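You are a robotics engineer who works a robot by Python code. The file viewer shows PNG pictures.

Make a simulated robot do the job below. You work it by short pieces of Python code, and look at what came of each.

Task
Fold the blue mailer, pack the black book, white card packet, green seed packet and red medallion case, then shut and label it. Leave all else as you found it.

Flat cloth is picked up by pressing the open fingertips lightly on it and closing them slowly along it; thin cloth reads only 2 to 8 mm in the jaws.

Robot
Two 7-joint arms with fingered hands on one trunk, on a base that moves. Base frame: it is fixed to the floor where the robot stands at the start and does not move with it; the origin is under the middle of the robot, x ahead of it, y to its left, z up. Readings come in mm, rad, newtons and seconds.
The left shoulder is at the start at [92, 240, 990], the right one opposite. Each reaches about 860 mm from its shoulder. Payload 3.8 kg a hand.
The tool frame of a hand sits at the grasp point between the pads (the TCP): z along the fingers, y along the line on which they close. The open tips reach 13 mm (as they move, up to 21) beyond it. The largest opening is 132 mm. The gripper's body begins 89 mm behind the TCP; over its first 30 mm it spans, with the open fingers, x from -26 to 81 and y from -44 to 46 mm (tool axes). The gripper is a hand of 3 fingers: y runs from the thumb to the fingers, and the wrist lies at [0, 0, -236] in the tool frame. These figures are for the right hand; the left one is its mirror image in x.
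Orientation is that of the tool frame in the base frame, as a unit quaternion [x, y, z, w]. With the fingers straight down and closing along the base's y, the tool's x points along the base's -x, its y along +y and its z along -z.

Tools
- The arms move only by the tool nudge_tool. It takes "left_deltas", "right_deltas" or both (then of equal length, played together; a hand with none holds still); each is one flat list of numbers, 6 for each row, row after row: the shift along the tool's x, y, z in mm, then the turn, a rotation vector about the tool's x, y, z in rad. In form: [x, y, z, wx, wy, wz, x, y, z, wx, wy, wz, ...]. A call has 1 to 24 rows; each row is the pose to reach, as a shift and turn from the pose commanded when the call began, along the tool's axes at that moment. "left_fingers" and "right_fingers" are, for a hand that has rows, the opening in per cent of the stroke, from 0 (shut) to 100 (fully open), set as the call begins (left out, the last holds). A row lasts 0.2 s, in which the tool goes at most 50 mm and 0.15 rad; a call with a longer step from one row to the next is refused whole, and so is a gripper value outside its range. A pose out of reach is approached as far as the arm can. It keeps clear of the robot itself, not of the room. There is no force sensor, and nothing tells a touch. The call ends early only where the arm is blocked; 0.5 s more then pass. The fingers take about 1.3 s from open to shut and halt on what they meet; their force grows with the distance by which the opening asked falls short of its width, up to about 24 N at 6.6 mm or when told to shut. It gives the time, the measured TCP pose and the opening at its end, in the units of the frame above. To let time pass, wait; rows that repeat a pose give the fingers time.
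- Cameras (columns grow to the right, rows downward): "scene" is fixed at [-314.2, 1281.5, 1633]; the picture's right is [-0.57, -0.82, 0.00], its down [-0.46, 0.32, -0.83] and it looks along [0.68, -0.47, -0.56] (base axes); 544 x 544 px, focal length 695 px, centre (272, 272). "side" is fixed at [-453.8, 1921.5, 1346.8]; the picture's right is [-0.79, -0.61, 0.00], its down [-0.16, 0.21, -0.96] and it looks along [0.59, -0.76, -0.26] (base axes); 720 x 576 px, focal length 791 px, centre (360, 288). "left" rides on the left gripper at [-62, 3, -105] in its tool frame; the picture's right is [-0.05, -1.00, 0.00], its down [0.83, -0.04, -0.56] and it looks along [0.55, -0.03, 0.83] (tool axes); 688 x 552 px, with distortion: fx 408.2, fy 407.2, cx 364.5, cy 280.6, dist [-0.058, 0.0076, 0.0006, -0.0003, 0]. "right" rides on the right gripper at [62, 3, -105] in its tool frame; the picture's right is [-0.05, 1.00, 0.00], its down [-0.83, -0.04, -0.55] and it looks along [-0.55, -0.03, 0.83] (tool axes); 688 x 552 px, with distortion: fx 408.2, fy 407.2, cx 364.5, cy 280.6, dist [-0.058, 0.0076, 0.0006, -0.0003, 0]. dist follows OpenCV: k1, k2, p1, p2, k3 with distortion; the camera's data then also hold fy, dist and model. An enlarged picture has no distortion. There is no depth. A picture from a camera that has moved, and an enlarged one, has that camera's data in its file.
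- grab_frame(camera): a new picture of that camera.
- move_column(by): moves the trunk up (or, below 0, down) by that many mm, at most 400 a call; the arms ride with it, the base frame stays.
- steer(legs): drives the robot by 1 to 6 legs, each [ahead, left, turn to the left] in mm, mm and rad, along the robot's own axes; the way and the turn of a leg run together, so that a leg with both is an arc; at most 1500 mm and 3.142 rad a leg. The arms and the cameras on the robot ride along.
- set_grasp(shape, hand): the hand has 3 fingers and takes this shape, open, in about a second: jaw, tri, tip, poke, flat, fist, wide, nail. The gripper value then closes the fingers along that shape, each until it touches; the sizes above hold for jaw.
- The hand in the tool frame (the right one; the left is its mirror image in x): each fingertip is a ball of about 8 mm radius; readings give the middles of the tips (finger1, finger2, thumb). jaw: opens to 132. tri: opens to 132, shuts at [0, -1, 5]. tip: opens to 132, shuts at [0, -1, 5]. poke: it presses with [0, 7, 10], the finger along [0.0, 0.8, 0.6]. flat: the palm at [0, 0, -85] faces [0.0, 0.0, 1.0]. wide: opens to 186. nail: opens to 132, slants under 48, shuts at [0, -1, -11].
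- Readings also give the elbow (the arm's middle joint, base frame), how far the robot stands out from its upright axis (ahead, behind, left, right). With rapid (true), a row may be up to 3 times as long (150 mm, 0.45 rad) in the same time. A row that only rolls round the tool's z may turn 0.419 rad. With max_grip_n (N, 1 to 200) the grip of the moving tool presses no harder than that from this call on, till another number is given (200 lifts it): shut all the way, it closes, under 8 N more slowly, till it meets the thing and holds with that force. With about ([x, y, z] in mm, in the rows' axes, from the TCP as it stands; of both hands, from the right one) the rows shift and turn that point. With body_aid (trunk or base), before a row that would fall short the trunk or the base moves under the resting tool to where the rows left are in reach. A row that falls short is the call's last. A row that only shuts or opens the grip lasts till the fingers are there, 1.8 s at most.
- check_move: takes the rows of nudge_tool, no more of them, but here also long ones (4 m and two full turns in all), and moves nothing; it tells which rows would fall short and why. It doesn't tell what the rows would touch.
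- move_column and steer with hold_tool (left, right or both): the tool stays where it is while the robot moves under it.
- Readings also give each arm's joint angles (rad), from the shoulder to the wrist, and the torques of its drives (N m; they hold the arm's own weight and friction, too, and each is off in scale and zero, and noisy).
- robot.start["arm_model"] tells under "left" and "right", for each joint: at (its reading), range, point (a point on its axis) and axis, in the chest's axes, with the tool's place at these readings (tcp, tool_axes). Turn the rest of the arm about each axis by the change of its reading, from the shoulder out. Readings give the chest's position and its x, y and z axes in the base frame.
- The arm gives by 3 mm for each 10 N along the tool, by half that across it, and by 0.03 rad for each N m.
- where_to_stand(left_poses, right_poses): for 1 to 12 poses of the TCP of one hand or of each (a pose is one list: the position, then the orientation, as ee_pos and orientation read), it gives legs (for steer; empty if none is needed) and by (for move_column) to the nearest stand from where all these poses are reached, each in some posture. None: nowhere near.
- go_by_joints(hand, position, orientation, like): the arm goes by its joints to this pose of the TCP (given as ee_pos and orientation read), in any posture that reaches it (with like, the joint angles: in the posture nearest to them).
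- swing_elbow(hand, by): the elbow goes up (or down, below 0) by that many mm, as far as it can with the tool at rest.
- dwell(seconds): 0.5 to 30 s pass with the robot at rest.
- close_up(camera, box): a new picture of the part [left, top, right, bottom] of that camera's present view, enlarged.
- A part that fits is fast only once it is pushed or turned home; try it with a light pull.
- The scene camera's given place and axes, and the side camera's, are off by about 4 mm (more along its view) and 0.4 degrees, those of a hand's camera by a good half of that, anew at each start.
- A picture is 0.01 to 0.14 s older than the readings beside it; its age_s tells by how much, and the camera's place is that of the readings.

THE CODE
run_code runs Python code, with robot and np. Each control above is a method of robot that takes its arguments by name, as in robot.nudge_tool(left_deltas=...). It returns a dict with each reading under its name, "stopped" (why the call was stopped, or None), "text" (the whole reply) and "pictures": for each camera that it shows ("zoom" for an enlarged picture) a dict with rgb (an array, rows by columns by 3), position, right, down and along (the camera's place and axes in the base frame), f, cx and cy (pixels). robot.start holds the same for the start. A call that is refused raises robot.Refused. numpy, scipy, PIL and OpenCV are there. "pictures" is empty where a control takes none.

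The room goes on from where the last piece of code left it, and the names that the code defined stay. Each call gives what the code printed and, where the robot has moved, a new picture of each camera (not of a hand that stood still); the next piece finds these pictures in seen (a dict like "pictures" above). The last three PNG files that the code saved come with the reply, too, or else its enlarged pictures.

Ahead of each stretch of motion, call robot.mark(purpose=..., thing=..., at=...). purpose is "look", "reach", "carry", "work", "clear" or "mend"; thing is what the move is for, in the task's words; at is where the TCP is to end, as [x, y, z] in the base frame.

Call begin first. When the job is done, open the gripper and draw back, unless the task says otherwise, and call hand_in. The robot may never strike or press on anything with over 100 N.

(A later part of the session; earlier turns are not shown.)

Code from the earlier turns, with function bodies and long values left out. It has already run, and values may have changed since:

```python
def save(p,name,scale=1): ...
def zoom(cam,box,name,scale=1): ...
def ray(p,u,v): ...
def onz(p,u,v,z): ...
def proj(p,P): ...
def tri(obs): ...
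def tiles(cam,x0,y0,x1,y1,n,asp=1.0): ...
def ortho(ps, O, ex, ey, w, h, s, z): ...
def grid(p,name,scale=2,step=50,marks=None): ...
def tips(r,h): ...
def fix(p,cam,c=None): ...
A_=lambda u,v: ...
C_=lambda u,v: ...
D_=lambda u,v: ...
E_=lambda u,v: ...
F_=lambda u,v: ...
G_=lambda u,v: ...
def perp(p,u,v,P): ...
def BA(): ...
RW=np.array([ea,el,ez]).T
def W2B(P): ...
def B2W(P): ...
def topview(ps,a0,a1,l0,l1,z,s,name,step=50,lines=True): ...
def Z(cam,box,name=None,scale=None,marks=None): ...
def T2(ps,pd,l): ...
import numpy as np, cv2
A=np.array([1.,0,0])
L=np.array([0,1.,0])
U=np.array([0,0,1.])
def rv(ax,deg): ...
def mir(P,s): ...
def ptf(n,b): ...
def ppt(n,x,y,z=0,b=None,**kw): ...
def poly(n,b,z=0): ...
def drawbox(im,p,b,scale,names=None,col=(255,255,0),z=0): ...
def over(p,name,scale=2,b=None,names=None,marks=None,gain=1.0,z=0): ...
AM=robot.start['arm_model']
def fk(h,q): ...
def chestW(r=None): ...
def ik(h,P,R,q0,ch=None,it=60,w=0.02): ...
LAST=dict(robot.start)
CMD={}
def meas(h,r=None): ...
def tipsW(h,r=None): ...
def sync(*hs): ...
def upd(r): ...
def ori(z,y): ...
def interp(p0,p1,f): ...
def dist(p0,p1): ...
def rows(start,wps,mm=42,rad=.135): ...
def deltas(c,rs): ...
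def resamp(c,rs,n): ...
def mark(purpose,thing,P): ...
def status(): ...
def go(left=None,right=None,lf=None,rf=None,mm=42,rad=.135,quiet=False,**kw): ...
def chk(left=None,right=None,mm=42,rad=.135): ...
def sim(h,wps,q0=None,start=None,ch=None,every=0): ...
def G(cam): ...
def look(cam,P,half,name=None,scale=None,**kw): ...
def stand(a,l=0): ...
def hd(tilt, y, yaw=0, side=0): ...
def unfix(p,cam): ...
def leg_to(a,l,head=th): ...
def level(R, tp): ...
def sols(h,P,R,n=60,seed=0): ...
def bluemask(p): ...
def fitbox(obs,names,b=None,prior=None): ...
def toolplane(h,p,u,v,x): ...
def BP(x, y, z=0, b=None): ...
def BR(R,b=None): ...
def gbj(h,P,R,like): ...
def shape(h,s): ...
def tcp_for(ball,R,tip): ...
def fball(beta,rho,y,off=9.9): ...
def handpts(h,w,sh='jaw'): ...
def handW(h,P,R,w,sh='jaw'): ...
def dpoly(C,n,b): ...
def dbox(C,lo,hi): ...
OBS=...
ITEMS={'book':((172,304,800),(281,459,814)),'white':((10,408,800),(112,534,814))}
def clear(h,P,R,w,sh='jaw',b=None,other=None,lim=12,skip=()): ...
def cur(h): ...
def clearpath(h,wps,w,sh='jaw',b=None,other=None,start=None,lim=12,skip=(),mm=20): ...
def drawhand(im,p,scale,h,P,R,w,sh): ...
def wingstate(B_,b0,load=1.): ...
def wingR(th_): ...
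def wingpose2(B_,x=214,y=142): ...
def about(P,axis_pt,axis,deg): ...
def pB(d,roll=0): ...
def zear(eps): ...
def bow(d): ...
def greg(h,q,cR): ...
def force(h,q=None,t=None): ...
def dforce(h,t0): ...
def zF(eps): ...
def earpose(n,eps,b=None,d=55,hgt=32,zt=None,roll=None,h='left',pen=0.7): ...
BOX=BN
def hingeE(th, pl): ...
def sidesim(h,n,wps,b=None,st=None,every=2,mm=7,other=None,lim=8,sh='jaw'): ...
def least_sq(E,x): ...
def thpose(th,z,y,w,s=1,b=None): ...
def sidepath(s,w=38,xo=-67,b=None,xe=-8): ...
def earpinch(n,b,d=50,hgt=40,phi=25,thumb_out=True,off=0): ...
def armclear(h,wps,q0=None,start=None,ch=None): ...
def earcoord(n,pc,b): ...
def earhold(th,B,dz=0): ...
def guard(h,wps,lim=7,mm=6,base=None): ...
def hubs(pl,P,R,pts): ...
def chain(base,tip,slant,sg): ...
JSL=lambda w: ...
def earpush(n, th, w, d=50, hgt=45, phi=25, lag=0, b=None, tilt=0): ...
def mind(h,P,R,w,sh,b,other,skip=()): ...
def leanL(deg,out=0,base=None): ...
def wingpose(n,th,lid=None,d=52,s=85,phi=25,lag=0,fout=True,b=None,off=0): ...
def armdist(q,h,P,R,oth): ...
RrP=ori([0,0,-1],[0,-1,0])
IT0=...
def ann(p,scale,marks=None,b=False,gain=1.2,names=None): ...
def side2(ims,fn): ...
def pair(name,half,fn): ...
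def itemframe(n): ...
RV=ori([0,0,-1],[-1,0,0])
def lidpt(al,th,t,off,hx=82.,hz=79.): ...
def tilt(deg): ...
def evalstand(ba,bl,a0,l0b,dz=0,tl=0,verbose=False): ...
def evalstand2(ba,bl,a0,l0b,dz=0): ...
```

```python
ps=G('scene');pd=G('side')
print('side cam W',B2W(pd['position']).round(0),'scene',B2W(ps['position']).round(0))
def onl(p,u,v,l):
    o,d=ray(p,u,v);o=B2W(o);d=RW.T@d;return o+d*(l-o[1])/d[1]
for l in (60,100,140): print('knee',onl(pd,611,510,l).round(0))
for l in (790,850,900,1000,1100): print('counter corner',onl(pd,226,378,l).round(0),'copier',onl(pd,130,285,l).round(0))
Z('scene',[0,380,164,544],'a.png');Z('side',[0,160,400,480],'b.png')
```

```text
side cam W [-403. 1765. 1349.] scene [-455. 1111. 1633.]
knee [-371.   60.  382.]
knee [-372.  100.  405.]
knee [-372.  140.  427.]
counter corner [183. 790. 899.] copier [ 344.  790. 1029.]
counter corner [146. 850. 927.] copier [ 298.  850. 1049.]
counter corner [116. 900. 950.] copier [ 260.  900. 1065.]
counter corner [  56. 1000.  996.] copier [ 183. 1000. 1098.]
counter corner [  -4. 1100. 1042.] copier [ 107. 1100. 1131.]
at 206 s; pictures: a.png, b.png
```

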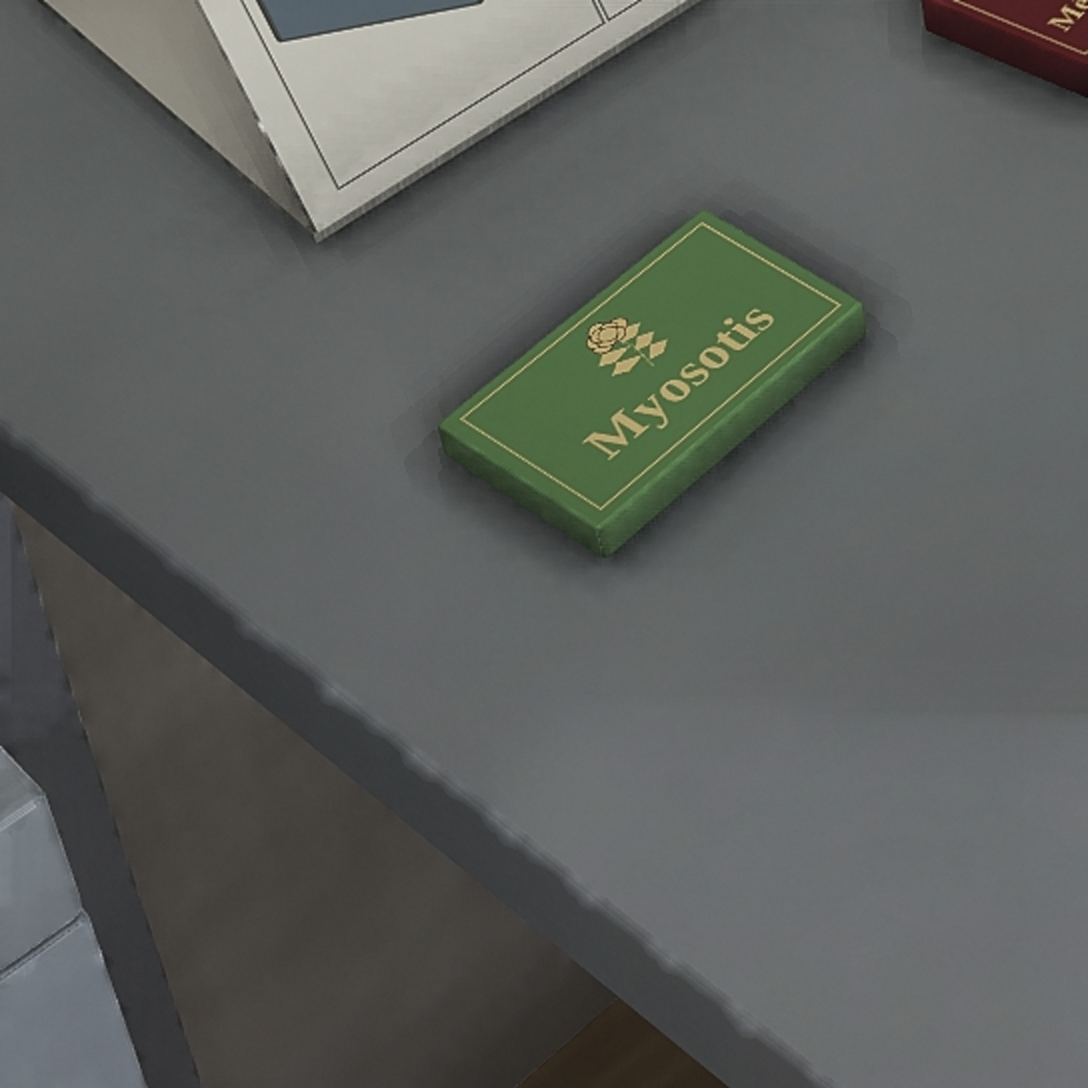

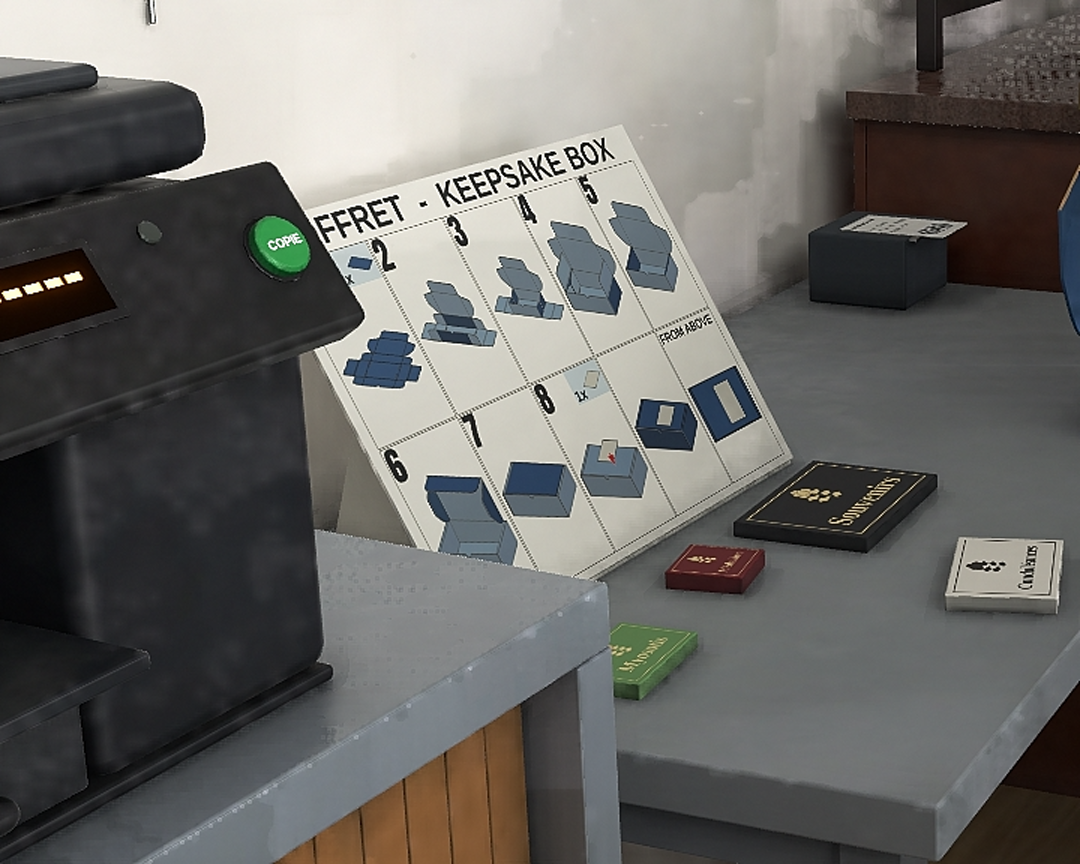

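```python
p1=Z('scene',[0,380,164,544]);p2=Z('side',[0,160,400,480])
for (u1,v1),(u2,v2) in (((46,798),(607,584)),((84,912),(609,648))):
    X,r=tri([(p1,u1/2,v1/2),(p2,u2/1.5,v2/1.5)]);print(B2W(X).round(0),r)
zc=B2W(tri([(p1,23,399),(p2,607/1.5,584/1.5)])[0])[2]
print('copier foot',B2W(onz(p2,333/1.5,678/1.5,zc)).round(0),'counter back',B2W(onz(p2,318/1.5,531/1.5,zc)).round(0),'table corner',B2W(onz(p2,937/1.5,808/1.5,801)).round(0))
```

```text
[122. 893. 949.] [0.1, 0.1]
[124. 893. 914.] [0.4, 0.4]
copier foot [ 180. 1037.  949.] counter back [305. 882. 949.] table corner [-15. 792. 801.]
at 206 s; pictures: 478_zoom.png, 479_zoom.png
```

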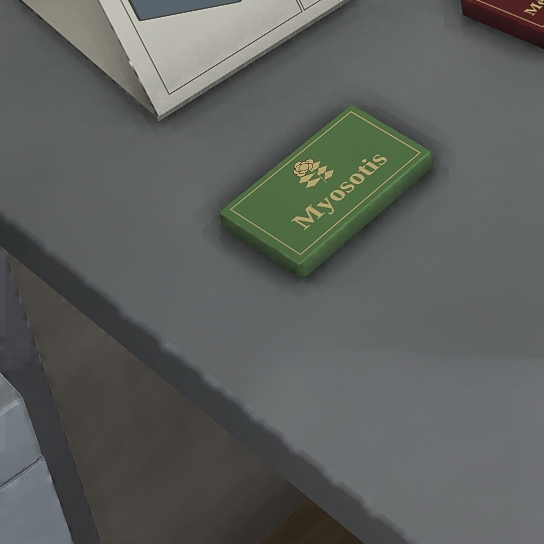

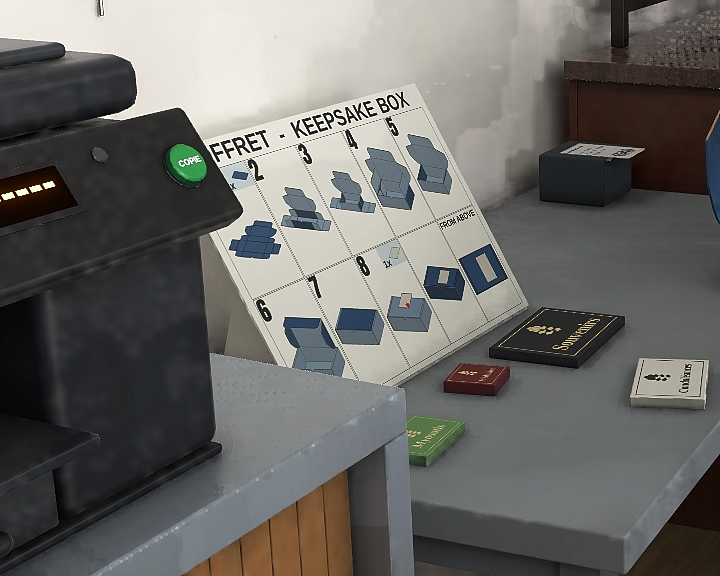

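```python
OBS['counter']=((120,880,0),(600,1700,950))
ITEMS.update(red=((220,503,800),(283,565,814)),green=((202,646,800),(262,733,812)))
P0,R0=CMD['left'];Rb,tb=ptf('base',BOX);rel=(P0-tb)@Rb;bT=dict(BOX,a=130.,l=140.,yaw=0.);Rb2,tb2=ptf('base',bT)
P1=Rb2@rel+tb2+[1,1.5,4.5];R1=Rb2@Rb.T@R0
print(P1,clear('left',P1+[0,0,6],R1,65,b=bT,lim=15,skip=('base',)));sim('left',[(P1,R1)])
mark('carry','blue mailer',P1)
go(left=[(P0+[1,1,4.5],R0),(P0+[6,8,4.5],R0),(P1+[-6,-8,0],R1,22),(P1,R1)])
print(force('left'))
ps=look('scene',[130,140,900],260,'a.png',b=bT,gain=1.3)
```

```text
[117.33104067 184.19791001 809.91795573] ['eFL:f2p 9', 'eBL:f1p 11', 'SL:f2p 12', 'PL:f1p 11', 'IL:f2p 6', 'table:thT 1']
left rows 4 worst 0.0 margins [1.13 1.17 0.99 1.   1.3  0.73 2.17] end q [ 1.79  0.85 -1.55  1.23 -1.49  1.28 -0.83] elbow [-121.  354. 1125.]
left [114.9 180.3 817.1] err [-2.4 -3.9  7.2] [-0.4  0.1  0.2] w 65.8 jaw q [ 1.79  0.87 -1.53  1.25 -1.49  1.29 -0.82] elb [-121.  358. 1125.]
right [-74.2 -83.8 923.7] err [ 0.8  1.2 -1.3] [ 0.   0.2 -0.2] w 27.6 jaw q [ 2.48  0.9  -2.05  2.02 -1.13  1.   -0.24] elb [-160. -328. 1310.]
(array([ 1.1,  2.1, -9.7]), array([ 0.34, -0.39, -0.03]))
at 209 s; pictures: scene, left, side, a.png
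```

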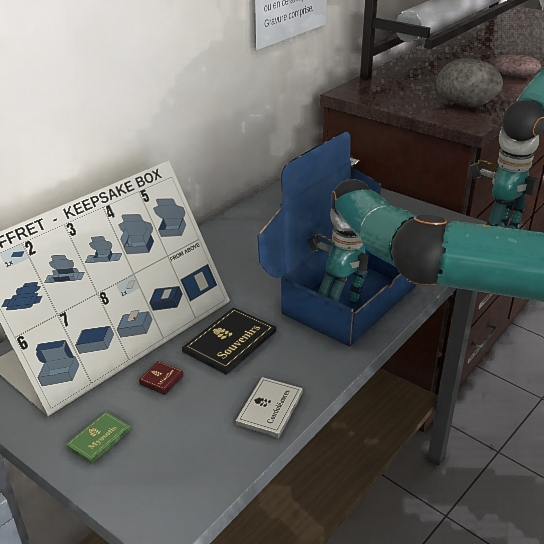

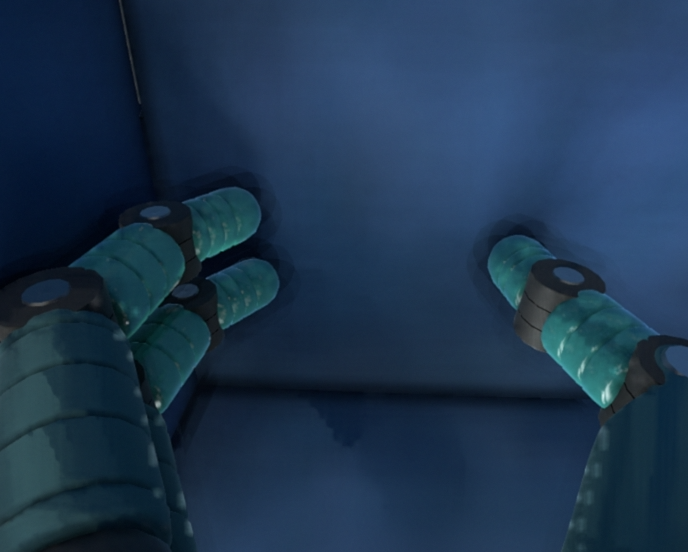

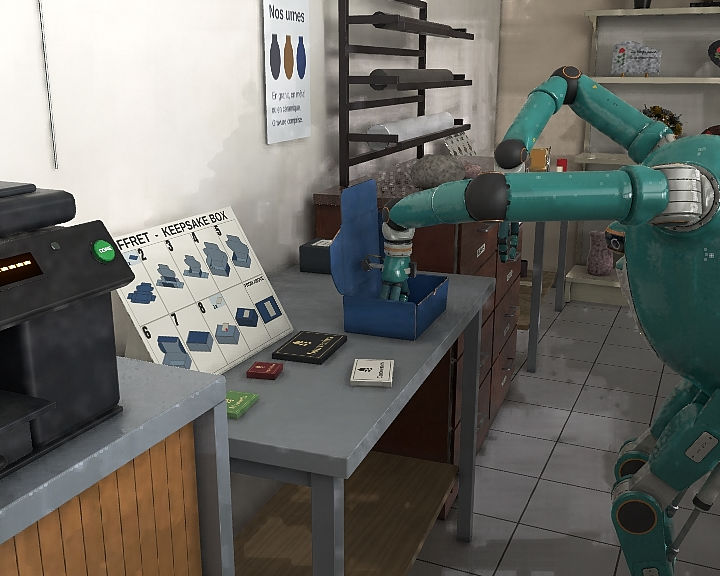

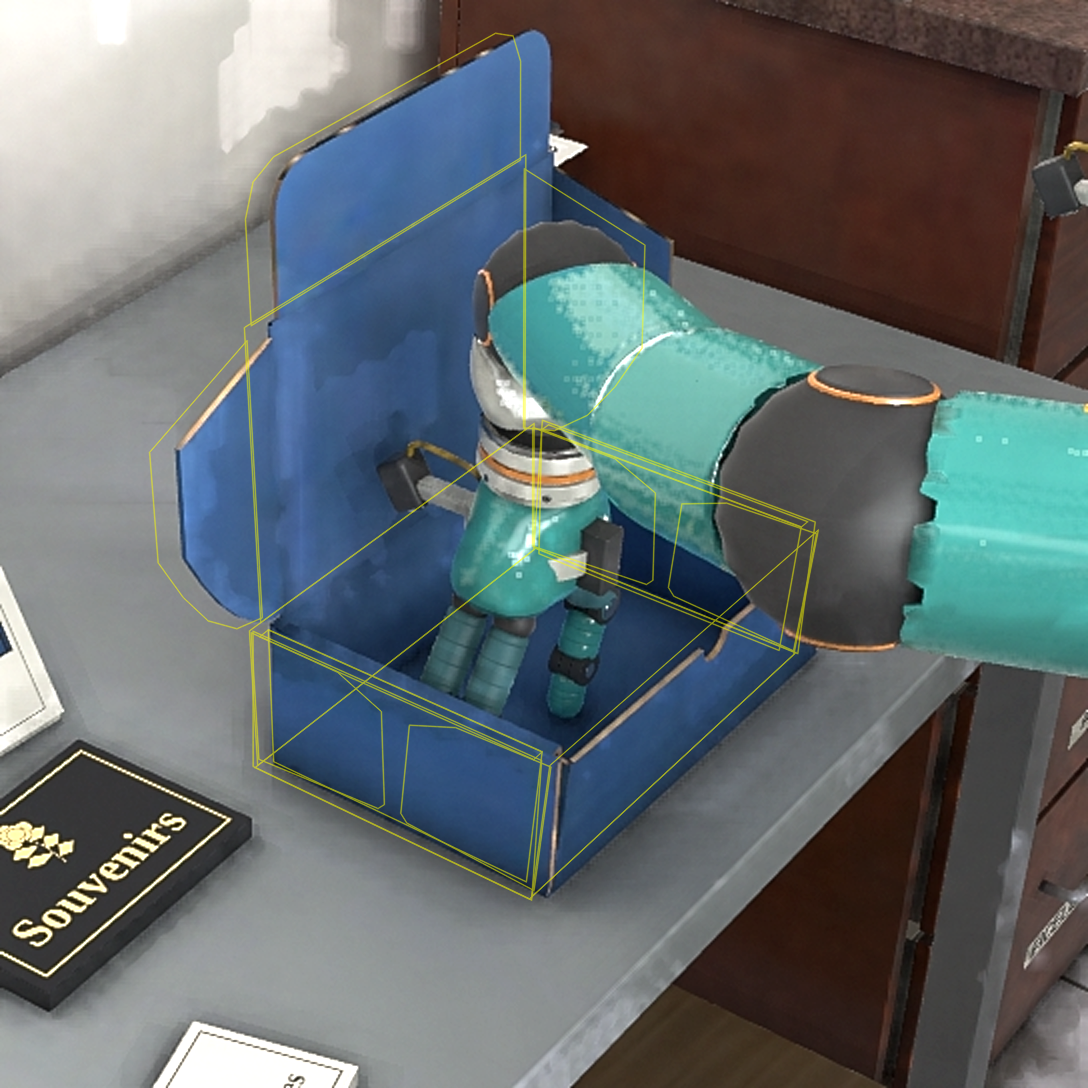

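```python
pd=look('side',[130,140,900],230,'b.png',b=False,gain=1.3)
obs=[(ps,2,178,450,'wL',(280.7,181,0)),(ps,2,269,323,'lid',(311.7,112.3,0)),(ps,2,272,764,'base',(80.4,124,0)),(ps,2,549,894,'base',(-80.4,124,0)),(ps,2,669,241,'wR',(280.7,-181,0)),(ps,2,815,651,'base',(-80.4,-124,0))]
BOX=fitbox(obs,['a','l','yaw','lid','wR'],b=bT)
over(pd,'b.png',1.5,gain=1.3)
```

```text
{'a': 125.0, 'l': 131.3, 'yaw': 0.0, 'lid': 1.0, 'wR': 87.4} res [1.4 0.9 0.6 1.1 0.5 1.4]
at 209 s; pictures: b.png
```

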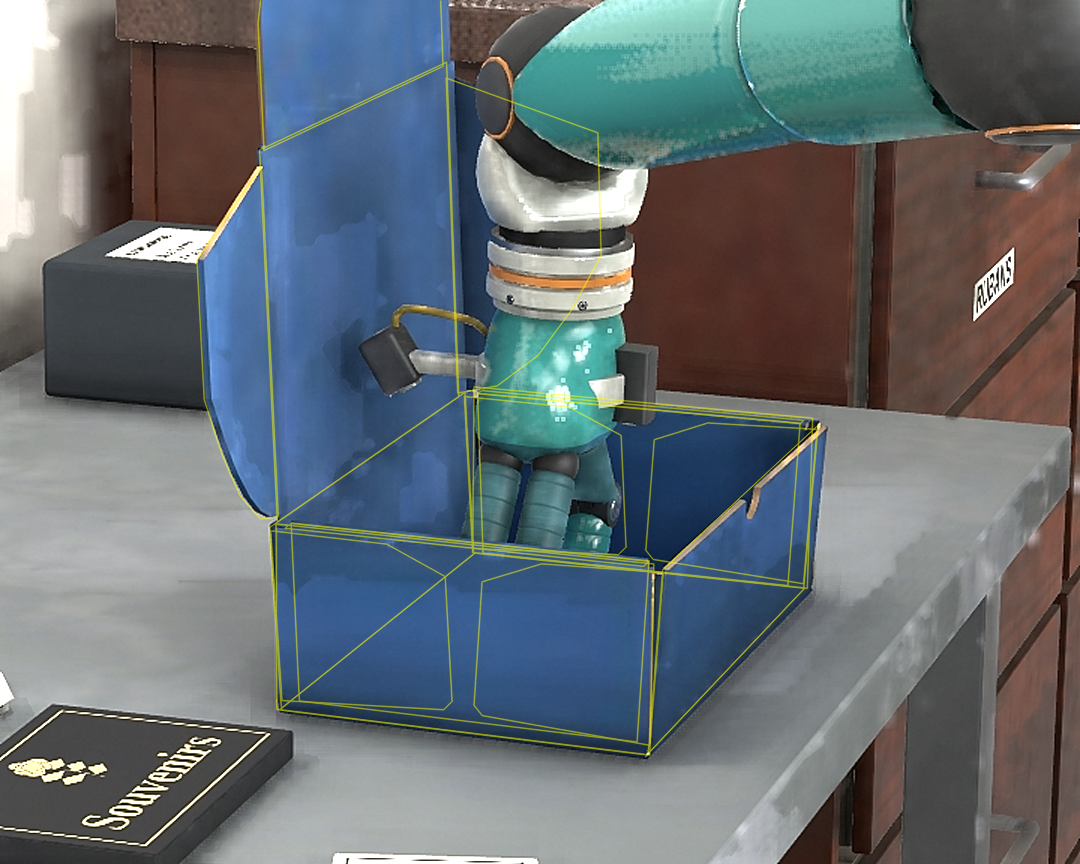

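```python
l0=BOX['lid']
gW=wingpose('wL',0,l0,d=53,phi=26,lag=-5)
P0,R0=CMD['left'];Pm=meas('left')[0]
wp=[(np.array([Pm[0],Pm[1]-3,828.]),R0),(np.array([108,170,903.]),R0),(np.array([20,175,968.]),gW[1])]
clearpath('left',wp,40,other=cur('right'),lim=9,skip=('base',),start=(Pm,R0))
q=armclear('left',wp)
dB=np.array([-370+490.5,170+2.4,0])
for h,(P,R),w in (('left',wp[-1],29),('right',CMD['right'],28)):
    print(h);clearpath(h,[(P+dB,R)],w,start=(P,R),lim=30)
print(leg_to(-370,170))
```

```text
[115. 177. 828.] ['IL:f2p 8']
arm-cabinet (np.float64(456.0), array([115., 177., 828.]), array([-121.,  354., 1133.])) worst 0.0 margins [1.04 1.24 1.04 0.78 1.38 0.58 0.72] q [ 1.73  1.33 -1.2   1.73 -1.11  1.27 -2.29]
left
right
[120.25929384997906, 172.61636298118825, 0.0032153143350474034]
at 209 s; pictures: none, as the robot has not moved
```

```python
mark('clear','blue mailer',wp[-1][0])
go(left=[(*wp[0],20),(*wp[1],35),wp[2]],lf=22)
mark('reach','blue mailer: left lid wing',wp[-1][0]+dB)
r=upd(robot.steer(legs=[leg_to(-370,170)]));print(r['text'][:300]);sync();status();print(B2W([*LAST['robot x, y, heading'][:2],0]),LAST['robot x, y, heading'],chestW()[0])
```

```text
left [ 19.1 174.  970.4] err [-0.9 -1.   2.4] [ 0.1 -0.3  0.4] w 28.4 jaw q [ 1.75  1.35 -1.2   1.76 -1.11  1.27 -2.26] elb [-210.  474. 1169.]
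right [-73.7 -85.1 924.4] err [ 1.3 -0.1 -0.6] [ 0.1  0.3 -0.2] w 27.6 jaw q [ 2.49  0.91 -2.04  2.02 -1.13  1.   -0.24] elb [-163. -327. 1308.]
clock: 214.6
left_ee_pos: [471.3, 720.3, 970.1]
left_orientation: [0.537, 0.814, -0.139, 0.174]
left_grip_width: 28.4
left_shape: jaw
left_fingertips: [[-12.2, 21.8, 5.3], [12.3, 22.0, 5.7], [-0.7, -23.6, 3.0]]
left_joint angles: [1.749, 1.346, -1.199, 1.754, -1.114, 1.267, -2.264]
left_joint torque
left [134.4 345.4 970.1] err [0. 0. 0.] [0. 0. 0.] w 28.4 jaw q [ 1.75  1.35 -1.2   1.75 -1.11  1.27 -2.26] elb [ -92.  646. 1170.]
right [ 43.4  88.1 922.8] err [0. 0. 0.] [0. 0. 0.] w 27.6 jaw q [ 2.49  0.91 -2.04  2.02 -1.13  1.   -0.24] elb [ -43. -155. 1310.]
[-375.02742191  169.11266309    0.        ] [34.6, 404.3, 0.299] [-346.87839946  168.23943055 1117.7       ]
at 215 s; pictures: scene, right, left, side
```

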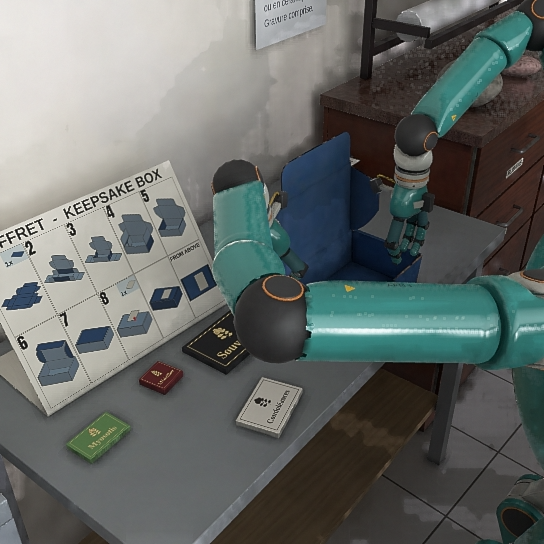

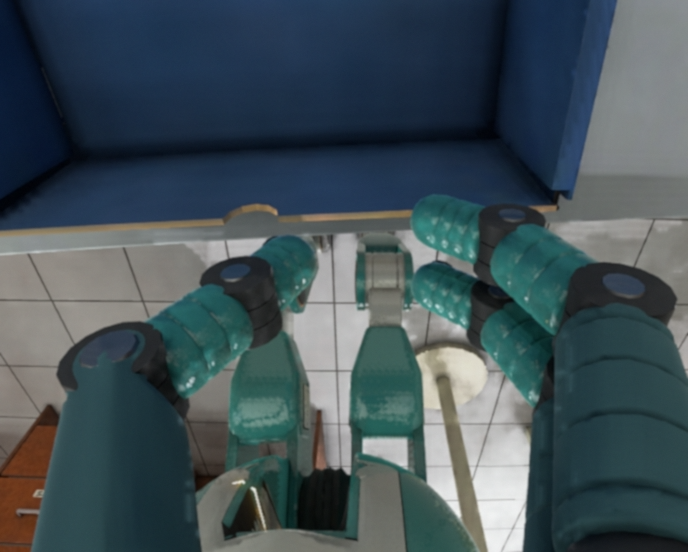

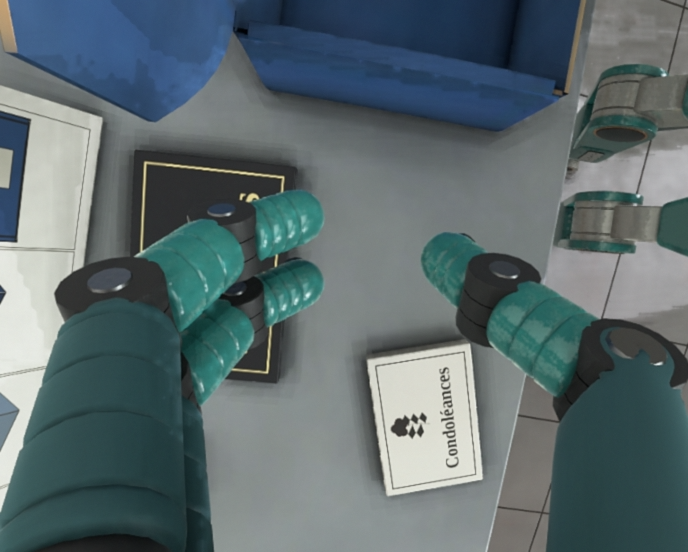

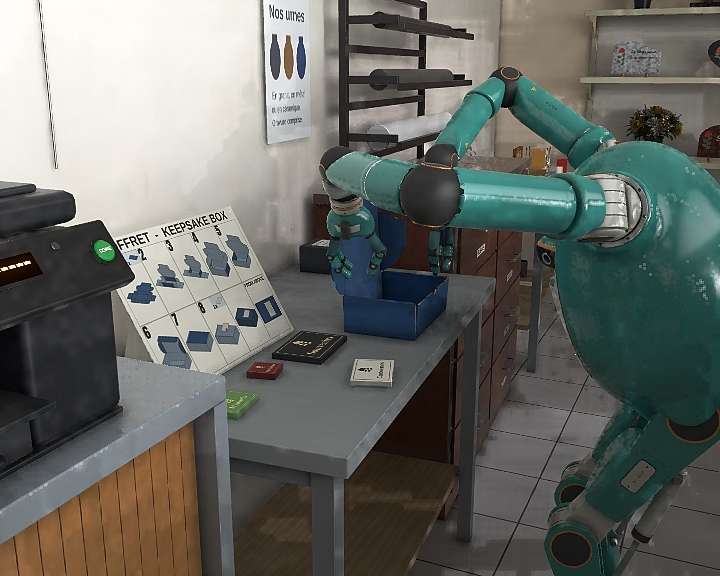

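```python
pl=G('left');pr=G('right')
over(pl,'a.png',1.5,gain=1.3,marks=np.array(IT0['book']+IT0['white'],float));over(pr,'b.png',1.5,gain=1.3)
pd=look('side',[130,140,900],200,'c.png',gain=1.3)
```

```text
at 215 s; pictures: a.png, b.png, c.png
```

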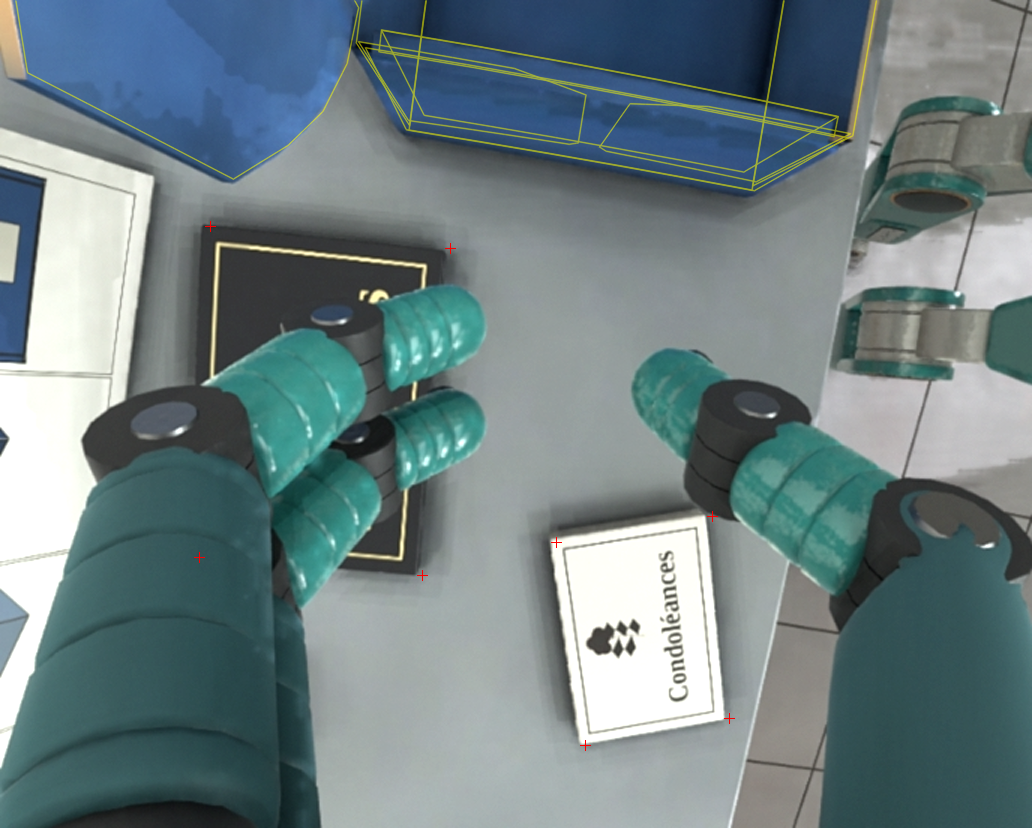

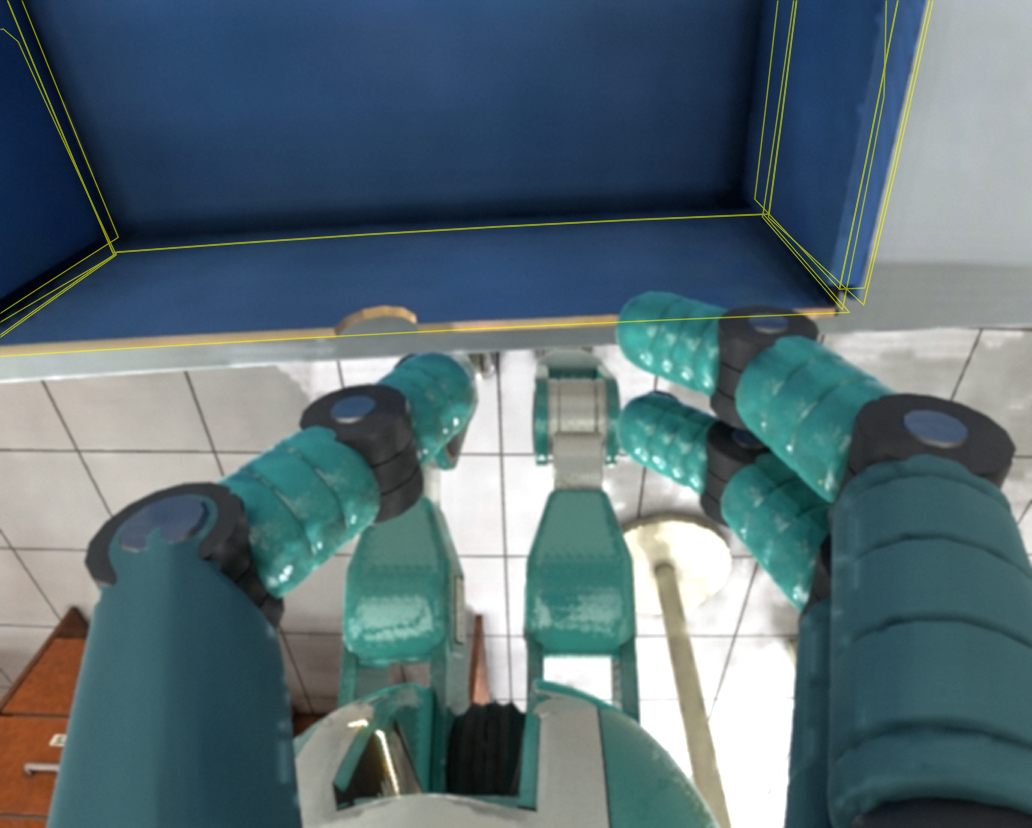

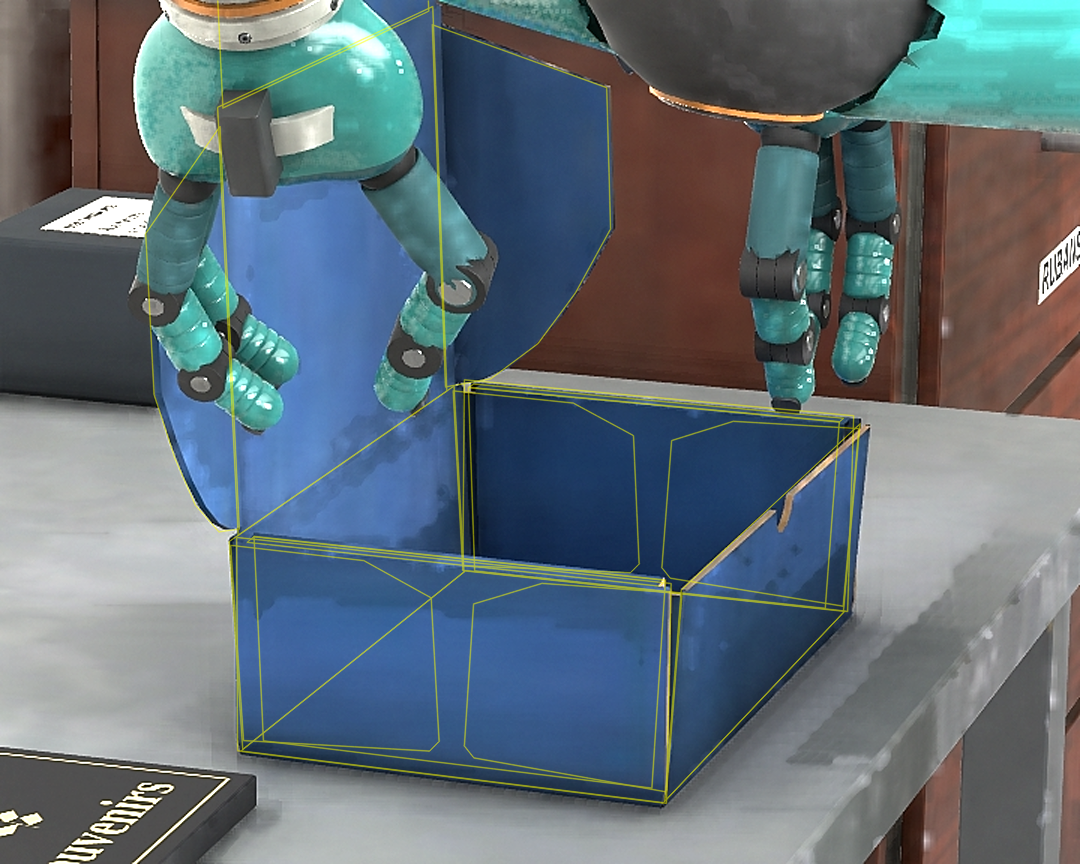

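```python
print(tpL,LAST['right_fingertips'])
tpR=np.array(tpL)*[-1,1,1]
RrH,zt=level(BR(RrP),tpR);print(zt)
PrH=BP(-14,-40,0);PrH[2]=803.8+8.3-zt
wr=[(np.array([PrH[0]-8,PrH[1],897.]),RrH),(PrH+[0,0,6],RrH),(PrH+[0,0,-9],RrH)]
clearpath('right',wr[:2],67,other=cur('left'),lim=9,skip=('base',));qr=armclear('right',wr)
gW=wingpose('wL',0,l0,d=53,phi=26,lag=-5);pre=gW[0]+[0,40,6]
wl=[(pre,gW[1]),(gW[0],gW[1])]
oth=(PrH,RrH,67,'jaw')
clearpath('left',wl,29,other=oth,lim=9);ql=armclear('left',wl)
WL=[wingpose('wL',t_,l0+e,d=53,phi=ph,lag=lg) for t_,e,lg,ph in ((12,4,-3,26),(30,6,0,26),(50,3,2,26),(70,0,4,26),(90,-2,6,26),(110,-4,9,26),(125,-6,13,27),(140.5,-7,18.5,28))]
for w in WL:
    ql,e,a,pts=ik('left',w[0],w[1],ql);qr_,_,_,pr_=ik('right',PrH,RrH,qr)
    s1=np.linspace(pts[3],w[0]-w[1][:,2]*236,15);s2=np.linspace(pr_[3],PrH-RrH[:,2]*236,15)
    print(w[0].round(0),ql.round(2),round(e,1),clear('left',w[0],w[1],3,'jaw',w[2],oth,lim=15,skip=('wL',)),np.linalg.norm(s1[:,None]-s2,axis=-1).min().round(0),np.linalg.norm(s1-(PrH-RrH[:,2]*236),axis=1).min().round(0))
```

```text
[[ 12.   42.3   5. ]
 [-12.   42.3   5. ]
 [  0.  -42.6   4.3]] [[12.1, 22.1, 4.3], [-12.2, 23.5, 5.0], [0.3, -23.2, 4.4]]
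-4.6344435557317185
   [111.  91. 823.] ['table:thT 8']
arm-cabinet (np.float64(219.0), array([111.,  91., 808.]), array([   7., -139., 1202.])) worst 0.0 margins [0.56 1.18 0.56 0.6  1.51 0.93 2.64] q [ 2.13  0.78 -1.96  1.72 -1.35  1.   -0.31]
   [193. 339. 973.] ['wL:f1T 8']
arm-cabinet (np.float64(700.0), array([213., 297., 968.]), array([ -29.,  574., 1157.])) worst 0.0 margins [1.14 1.33 1.35 0.94 1.71 0.62 0.58] q [ 1.82  1.05 -1.22  1.36 -1.15  1.35 -2.35]
[195. 296. 968.] [ 1.82  1.17 -1.24  1.63 -1.26  1.18 -2.05] 0.0 [] 332.0 332.0
[176. 290. 967.] [ 1.85  1.25 -1.3   1.86 -1.45  1.06 -1.59] 0.0 [] 311.0 311.0
[166. 278. 968.] [ 1.92  1.21 -1.34  1.95 -1.59  1.11 -1.09] 0.0 [] 285.0 285.0
[162. 261. 971.] [ 1.99  1.11 -1.38  1.96 -1.67  1.23 -0.65] 0.0 [] 252.0 252.0
[162. 242. 972.] [ 2.06  0.98 -1.41  1.89 -1.69  1.37 -0.28] 0.0 [] 215.0 215.0
[168. 224. 974.] [ 2.12  0.82 -1.45  1.74 -1.65  1.49 -0.01] 0.0 [] 182.0 182.0
[178. 211. 974.] [ 2.16  0.71 -1.49  1.58 -1.61  1.56  0.12] 0.0 ['other wrist:palm 22'] 164.0 164.0
[189. 200. 973.] [ 2.19  0.6  -1.53  1.42 -1.57  1.62  0.22] 0.0 ['tuck:cam 14', 'other wrist:dbox 14'] 149.0 151.0
at 215 s; pictures: none, as the robot has not moved
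```

```python
mark('reach','blue mailer: floor and left lid wing',gW[0])
t0r=np.array(LAST['right_joint torques'])
go(right=[wr[0],(*wr[1],30),(PrH+[0,0,-2],RrH),wr[2]],left=[(pre+[-30,5,0],gW[1]),(pre,gW[1],20),(gW[0],gW[1],12)],rf=51,max_grip_n=14)
print(force('right'))
over(G('left'),'a.png',1.5,gain=1.3);pd=look('side',[150,200,900],200,'c.png',gain=1.3)
```

```text
left [214.3 296.3 968.5] err [ 1.4 -0.8  0.2] [-0.3 -0.  -0.2] w 28.4 jaw q [ 1.8   1.03 -1.21  1.34 -1.15  1.35 -2.36] elb [ -29.  572. 1157.]
right [111.7  93.9 817.3] err [0.7 2.7 9.6] [ 0.2 -0.2 -0. ] w 66.6 jaw q [ 2.21  0.73 -2.08  1.71 -1.24  0.9  -0.35] elb [   3. -121. 1233.]
(array([  3.1,   2.3, -19.3]), array([0.46, 0.09, 0.17]))
at 217 s; pictures: scene, right, left, side, a.png, c.png
```

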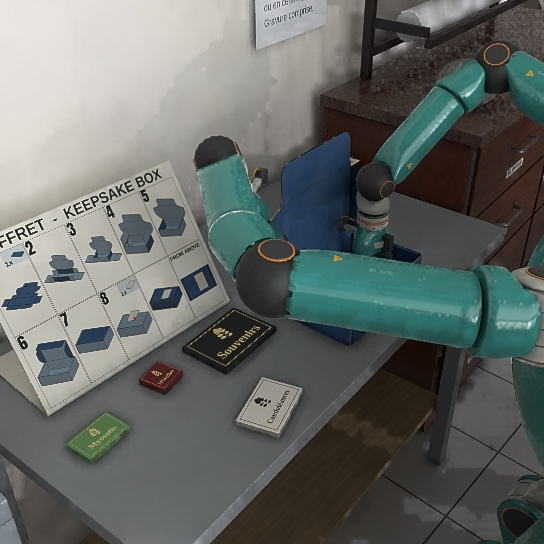

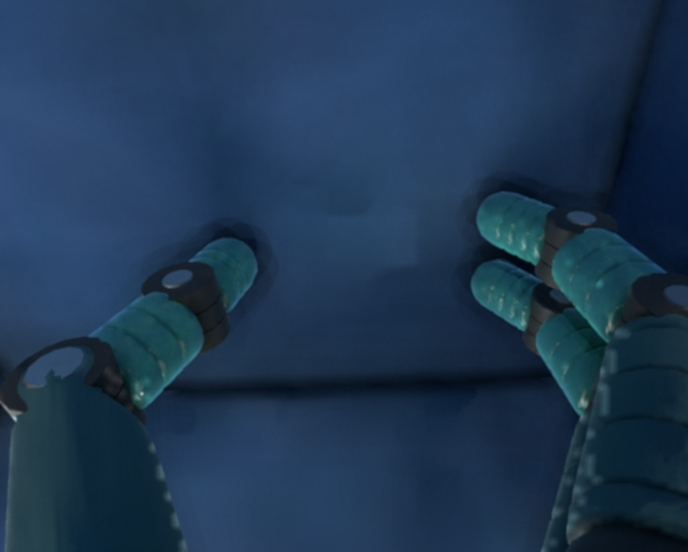

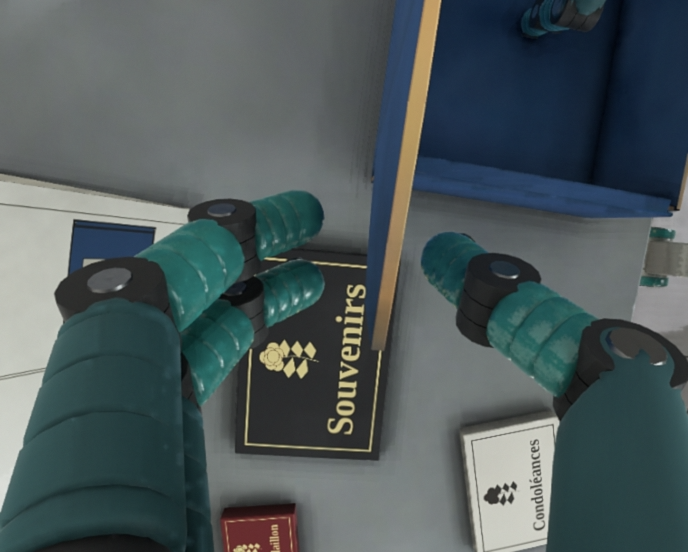

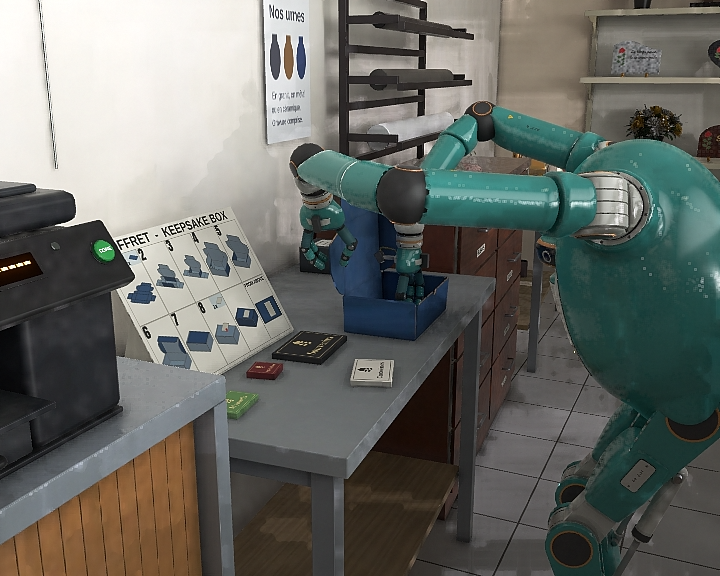

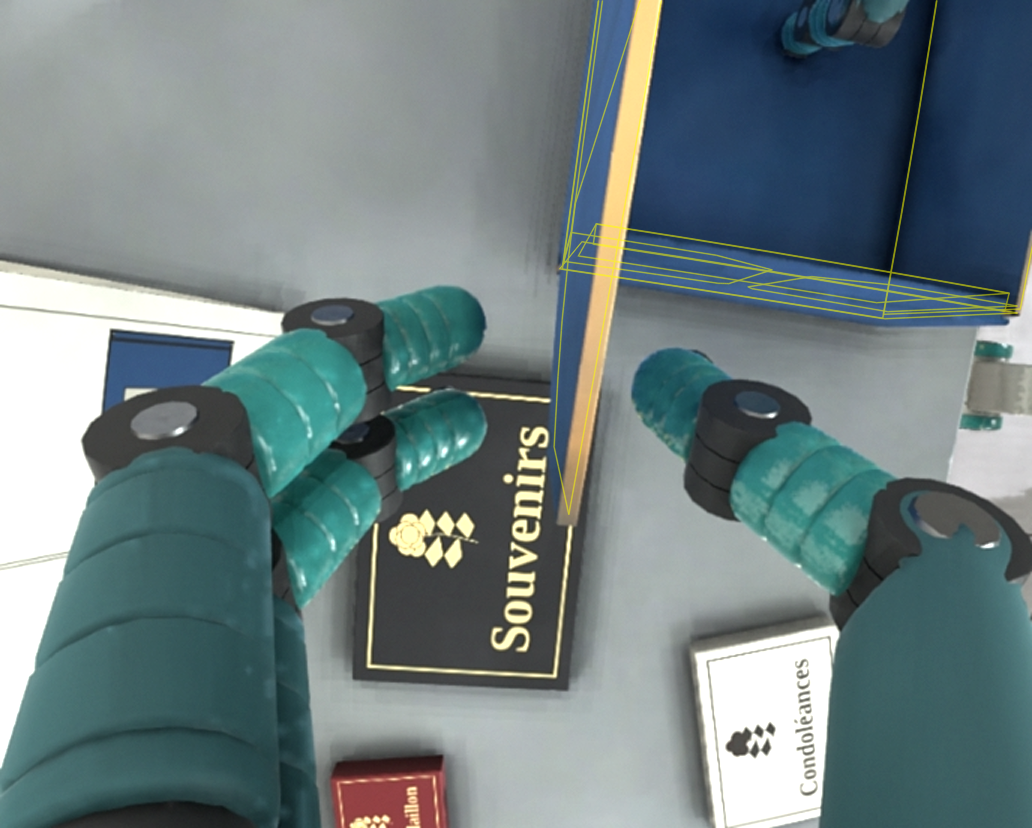

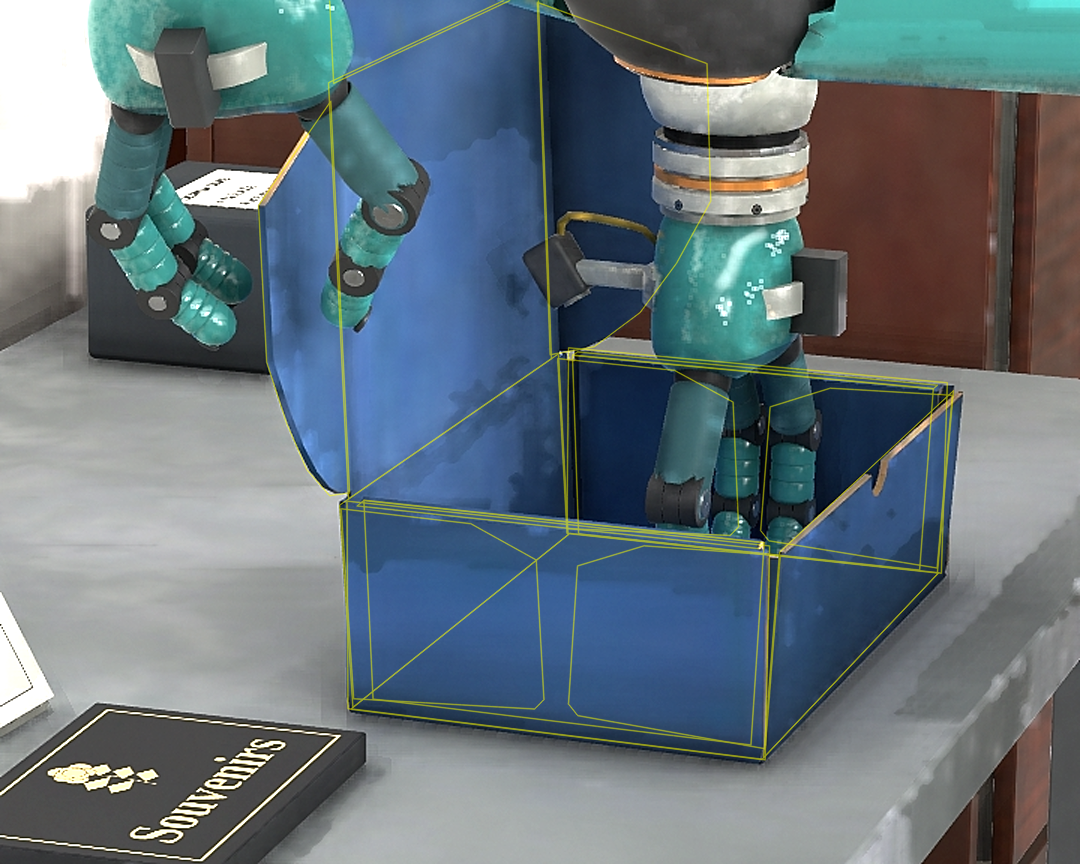

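```python
BOX['l']=132.0
WL=[wingpose('wL',t_,l0+e,d=53,phi=ph,lag=lg) for t_,e,lg,ph in ((12,4,-3,26),(30,6,0,26),(50,3,2,26),(70,0,4,26),(90,-2,6,26),(110,-4,9,26),(125,-6,13,27),(139,-7,18,28))]
mark('work','blue mailer: left lid wing',WL[-1][0])
go(left=[gW[:2]],lf=0,max_grip_n=14,quiet=True)
go(left=[w[:2] for w in WL],mm=14,rad=.12)
over(G('left'),'a.png',1.5,gain=1.5,b=WL[-1][2]);pd=look('side',[170,150,950],230,'c.png',gain=1.3,b=WL[-1][2]);ps=look('scene',[170,150,950],230,'b.png',gain=1.3,b=WL[-1][2])
```

```text
left [187.  205.9 974.7] err [-0.9  3.9  1.6] [ 0.  -0.2  0.1] w 0.2 jaw q [ 2.13  0.61 -1.47  1.44 -1.63  1.65  0.21] elb [  14.  418. 1211.]
right [112.9  93.6 816.6] err [1.9 2.3 8.9] [ 0.1 -0.3 -0.4] w 67.8 jaw q [ 2.22  0.74 -2.08  1.71 -1.24  0.9  -0.34] elb [   7. -118. 1232.]
at 224 s; pictures: scene, left, side, a.png, c.png, b.png
```

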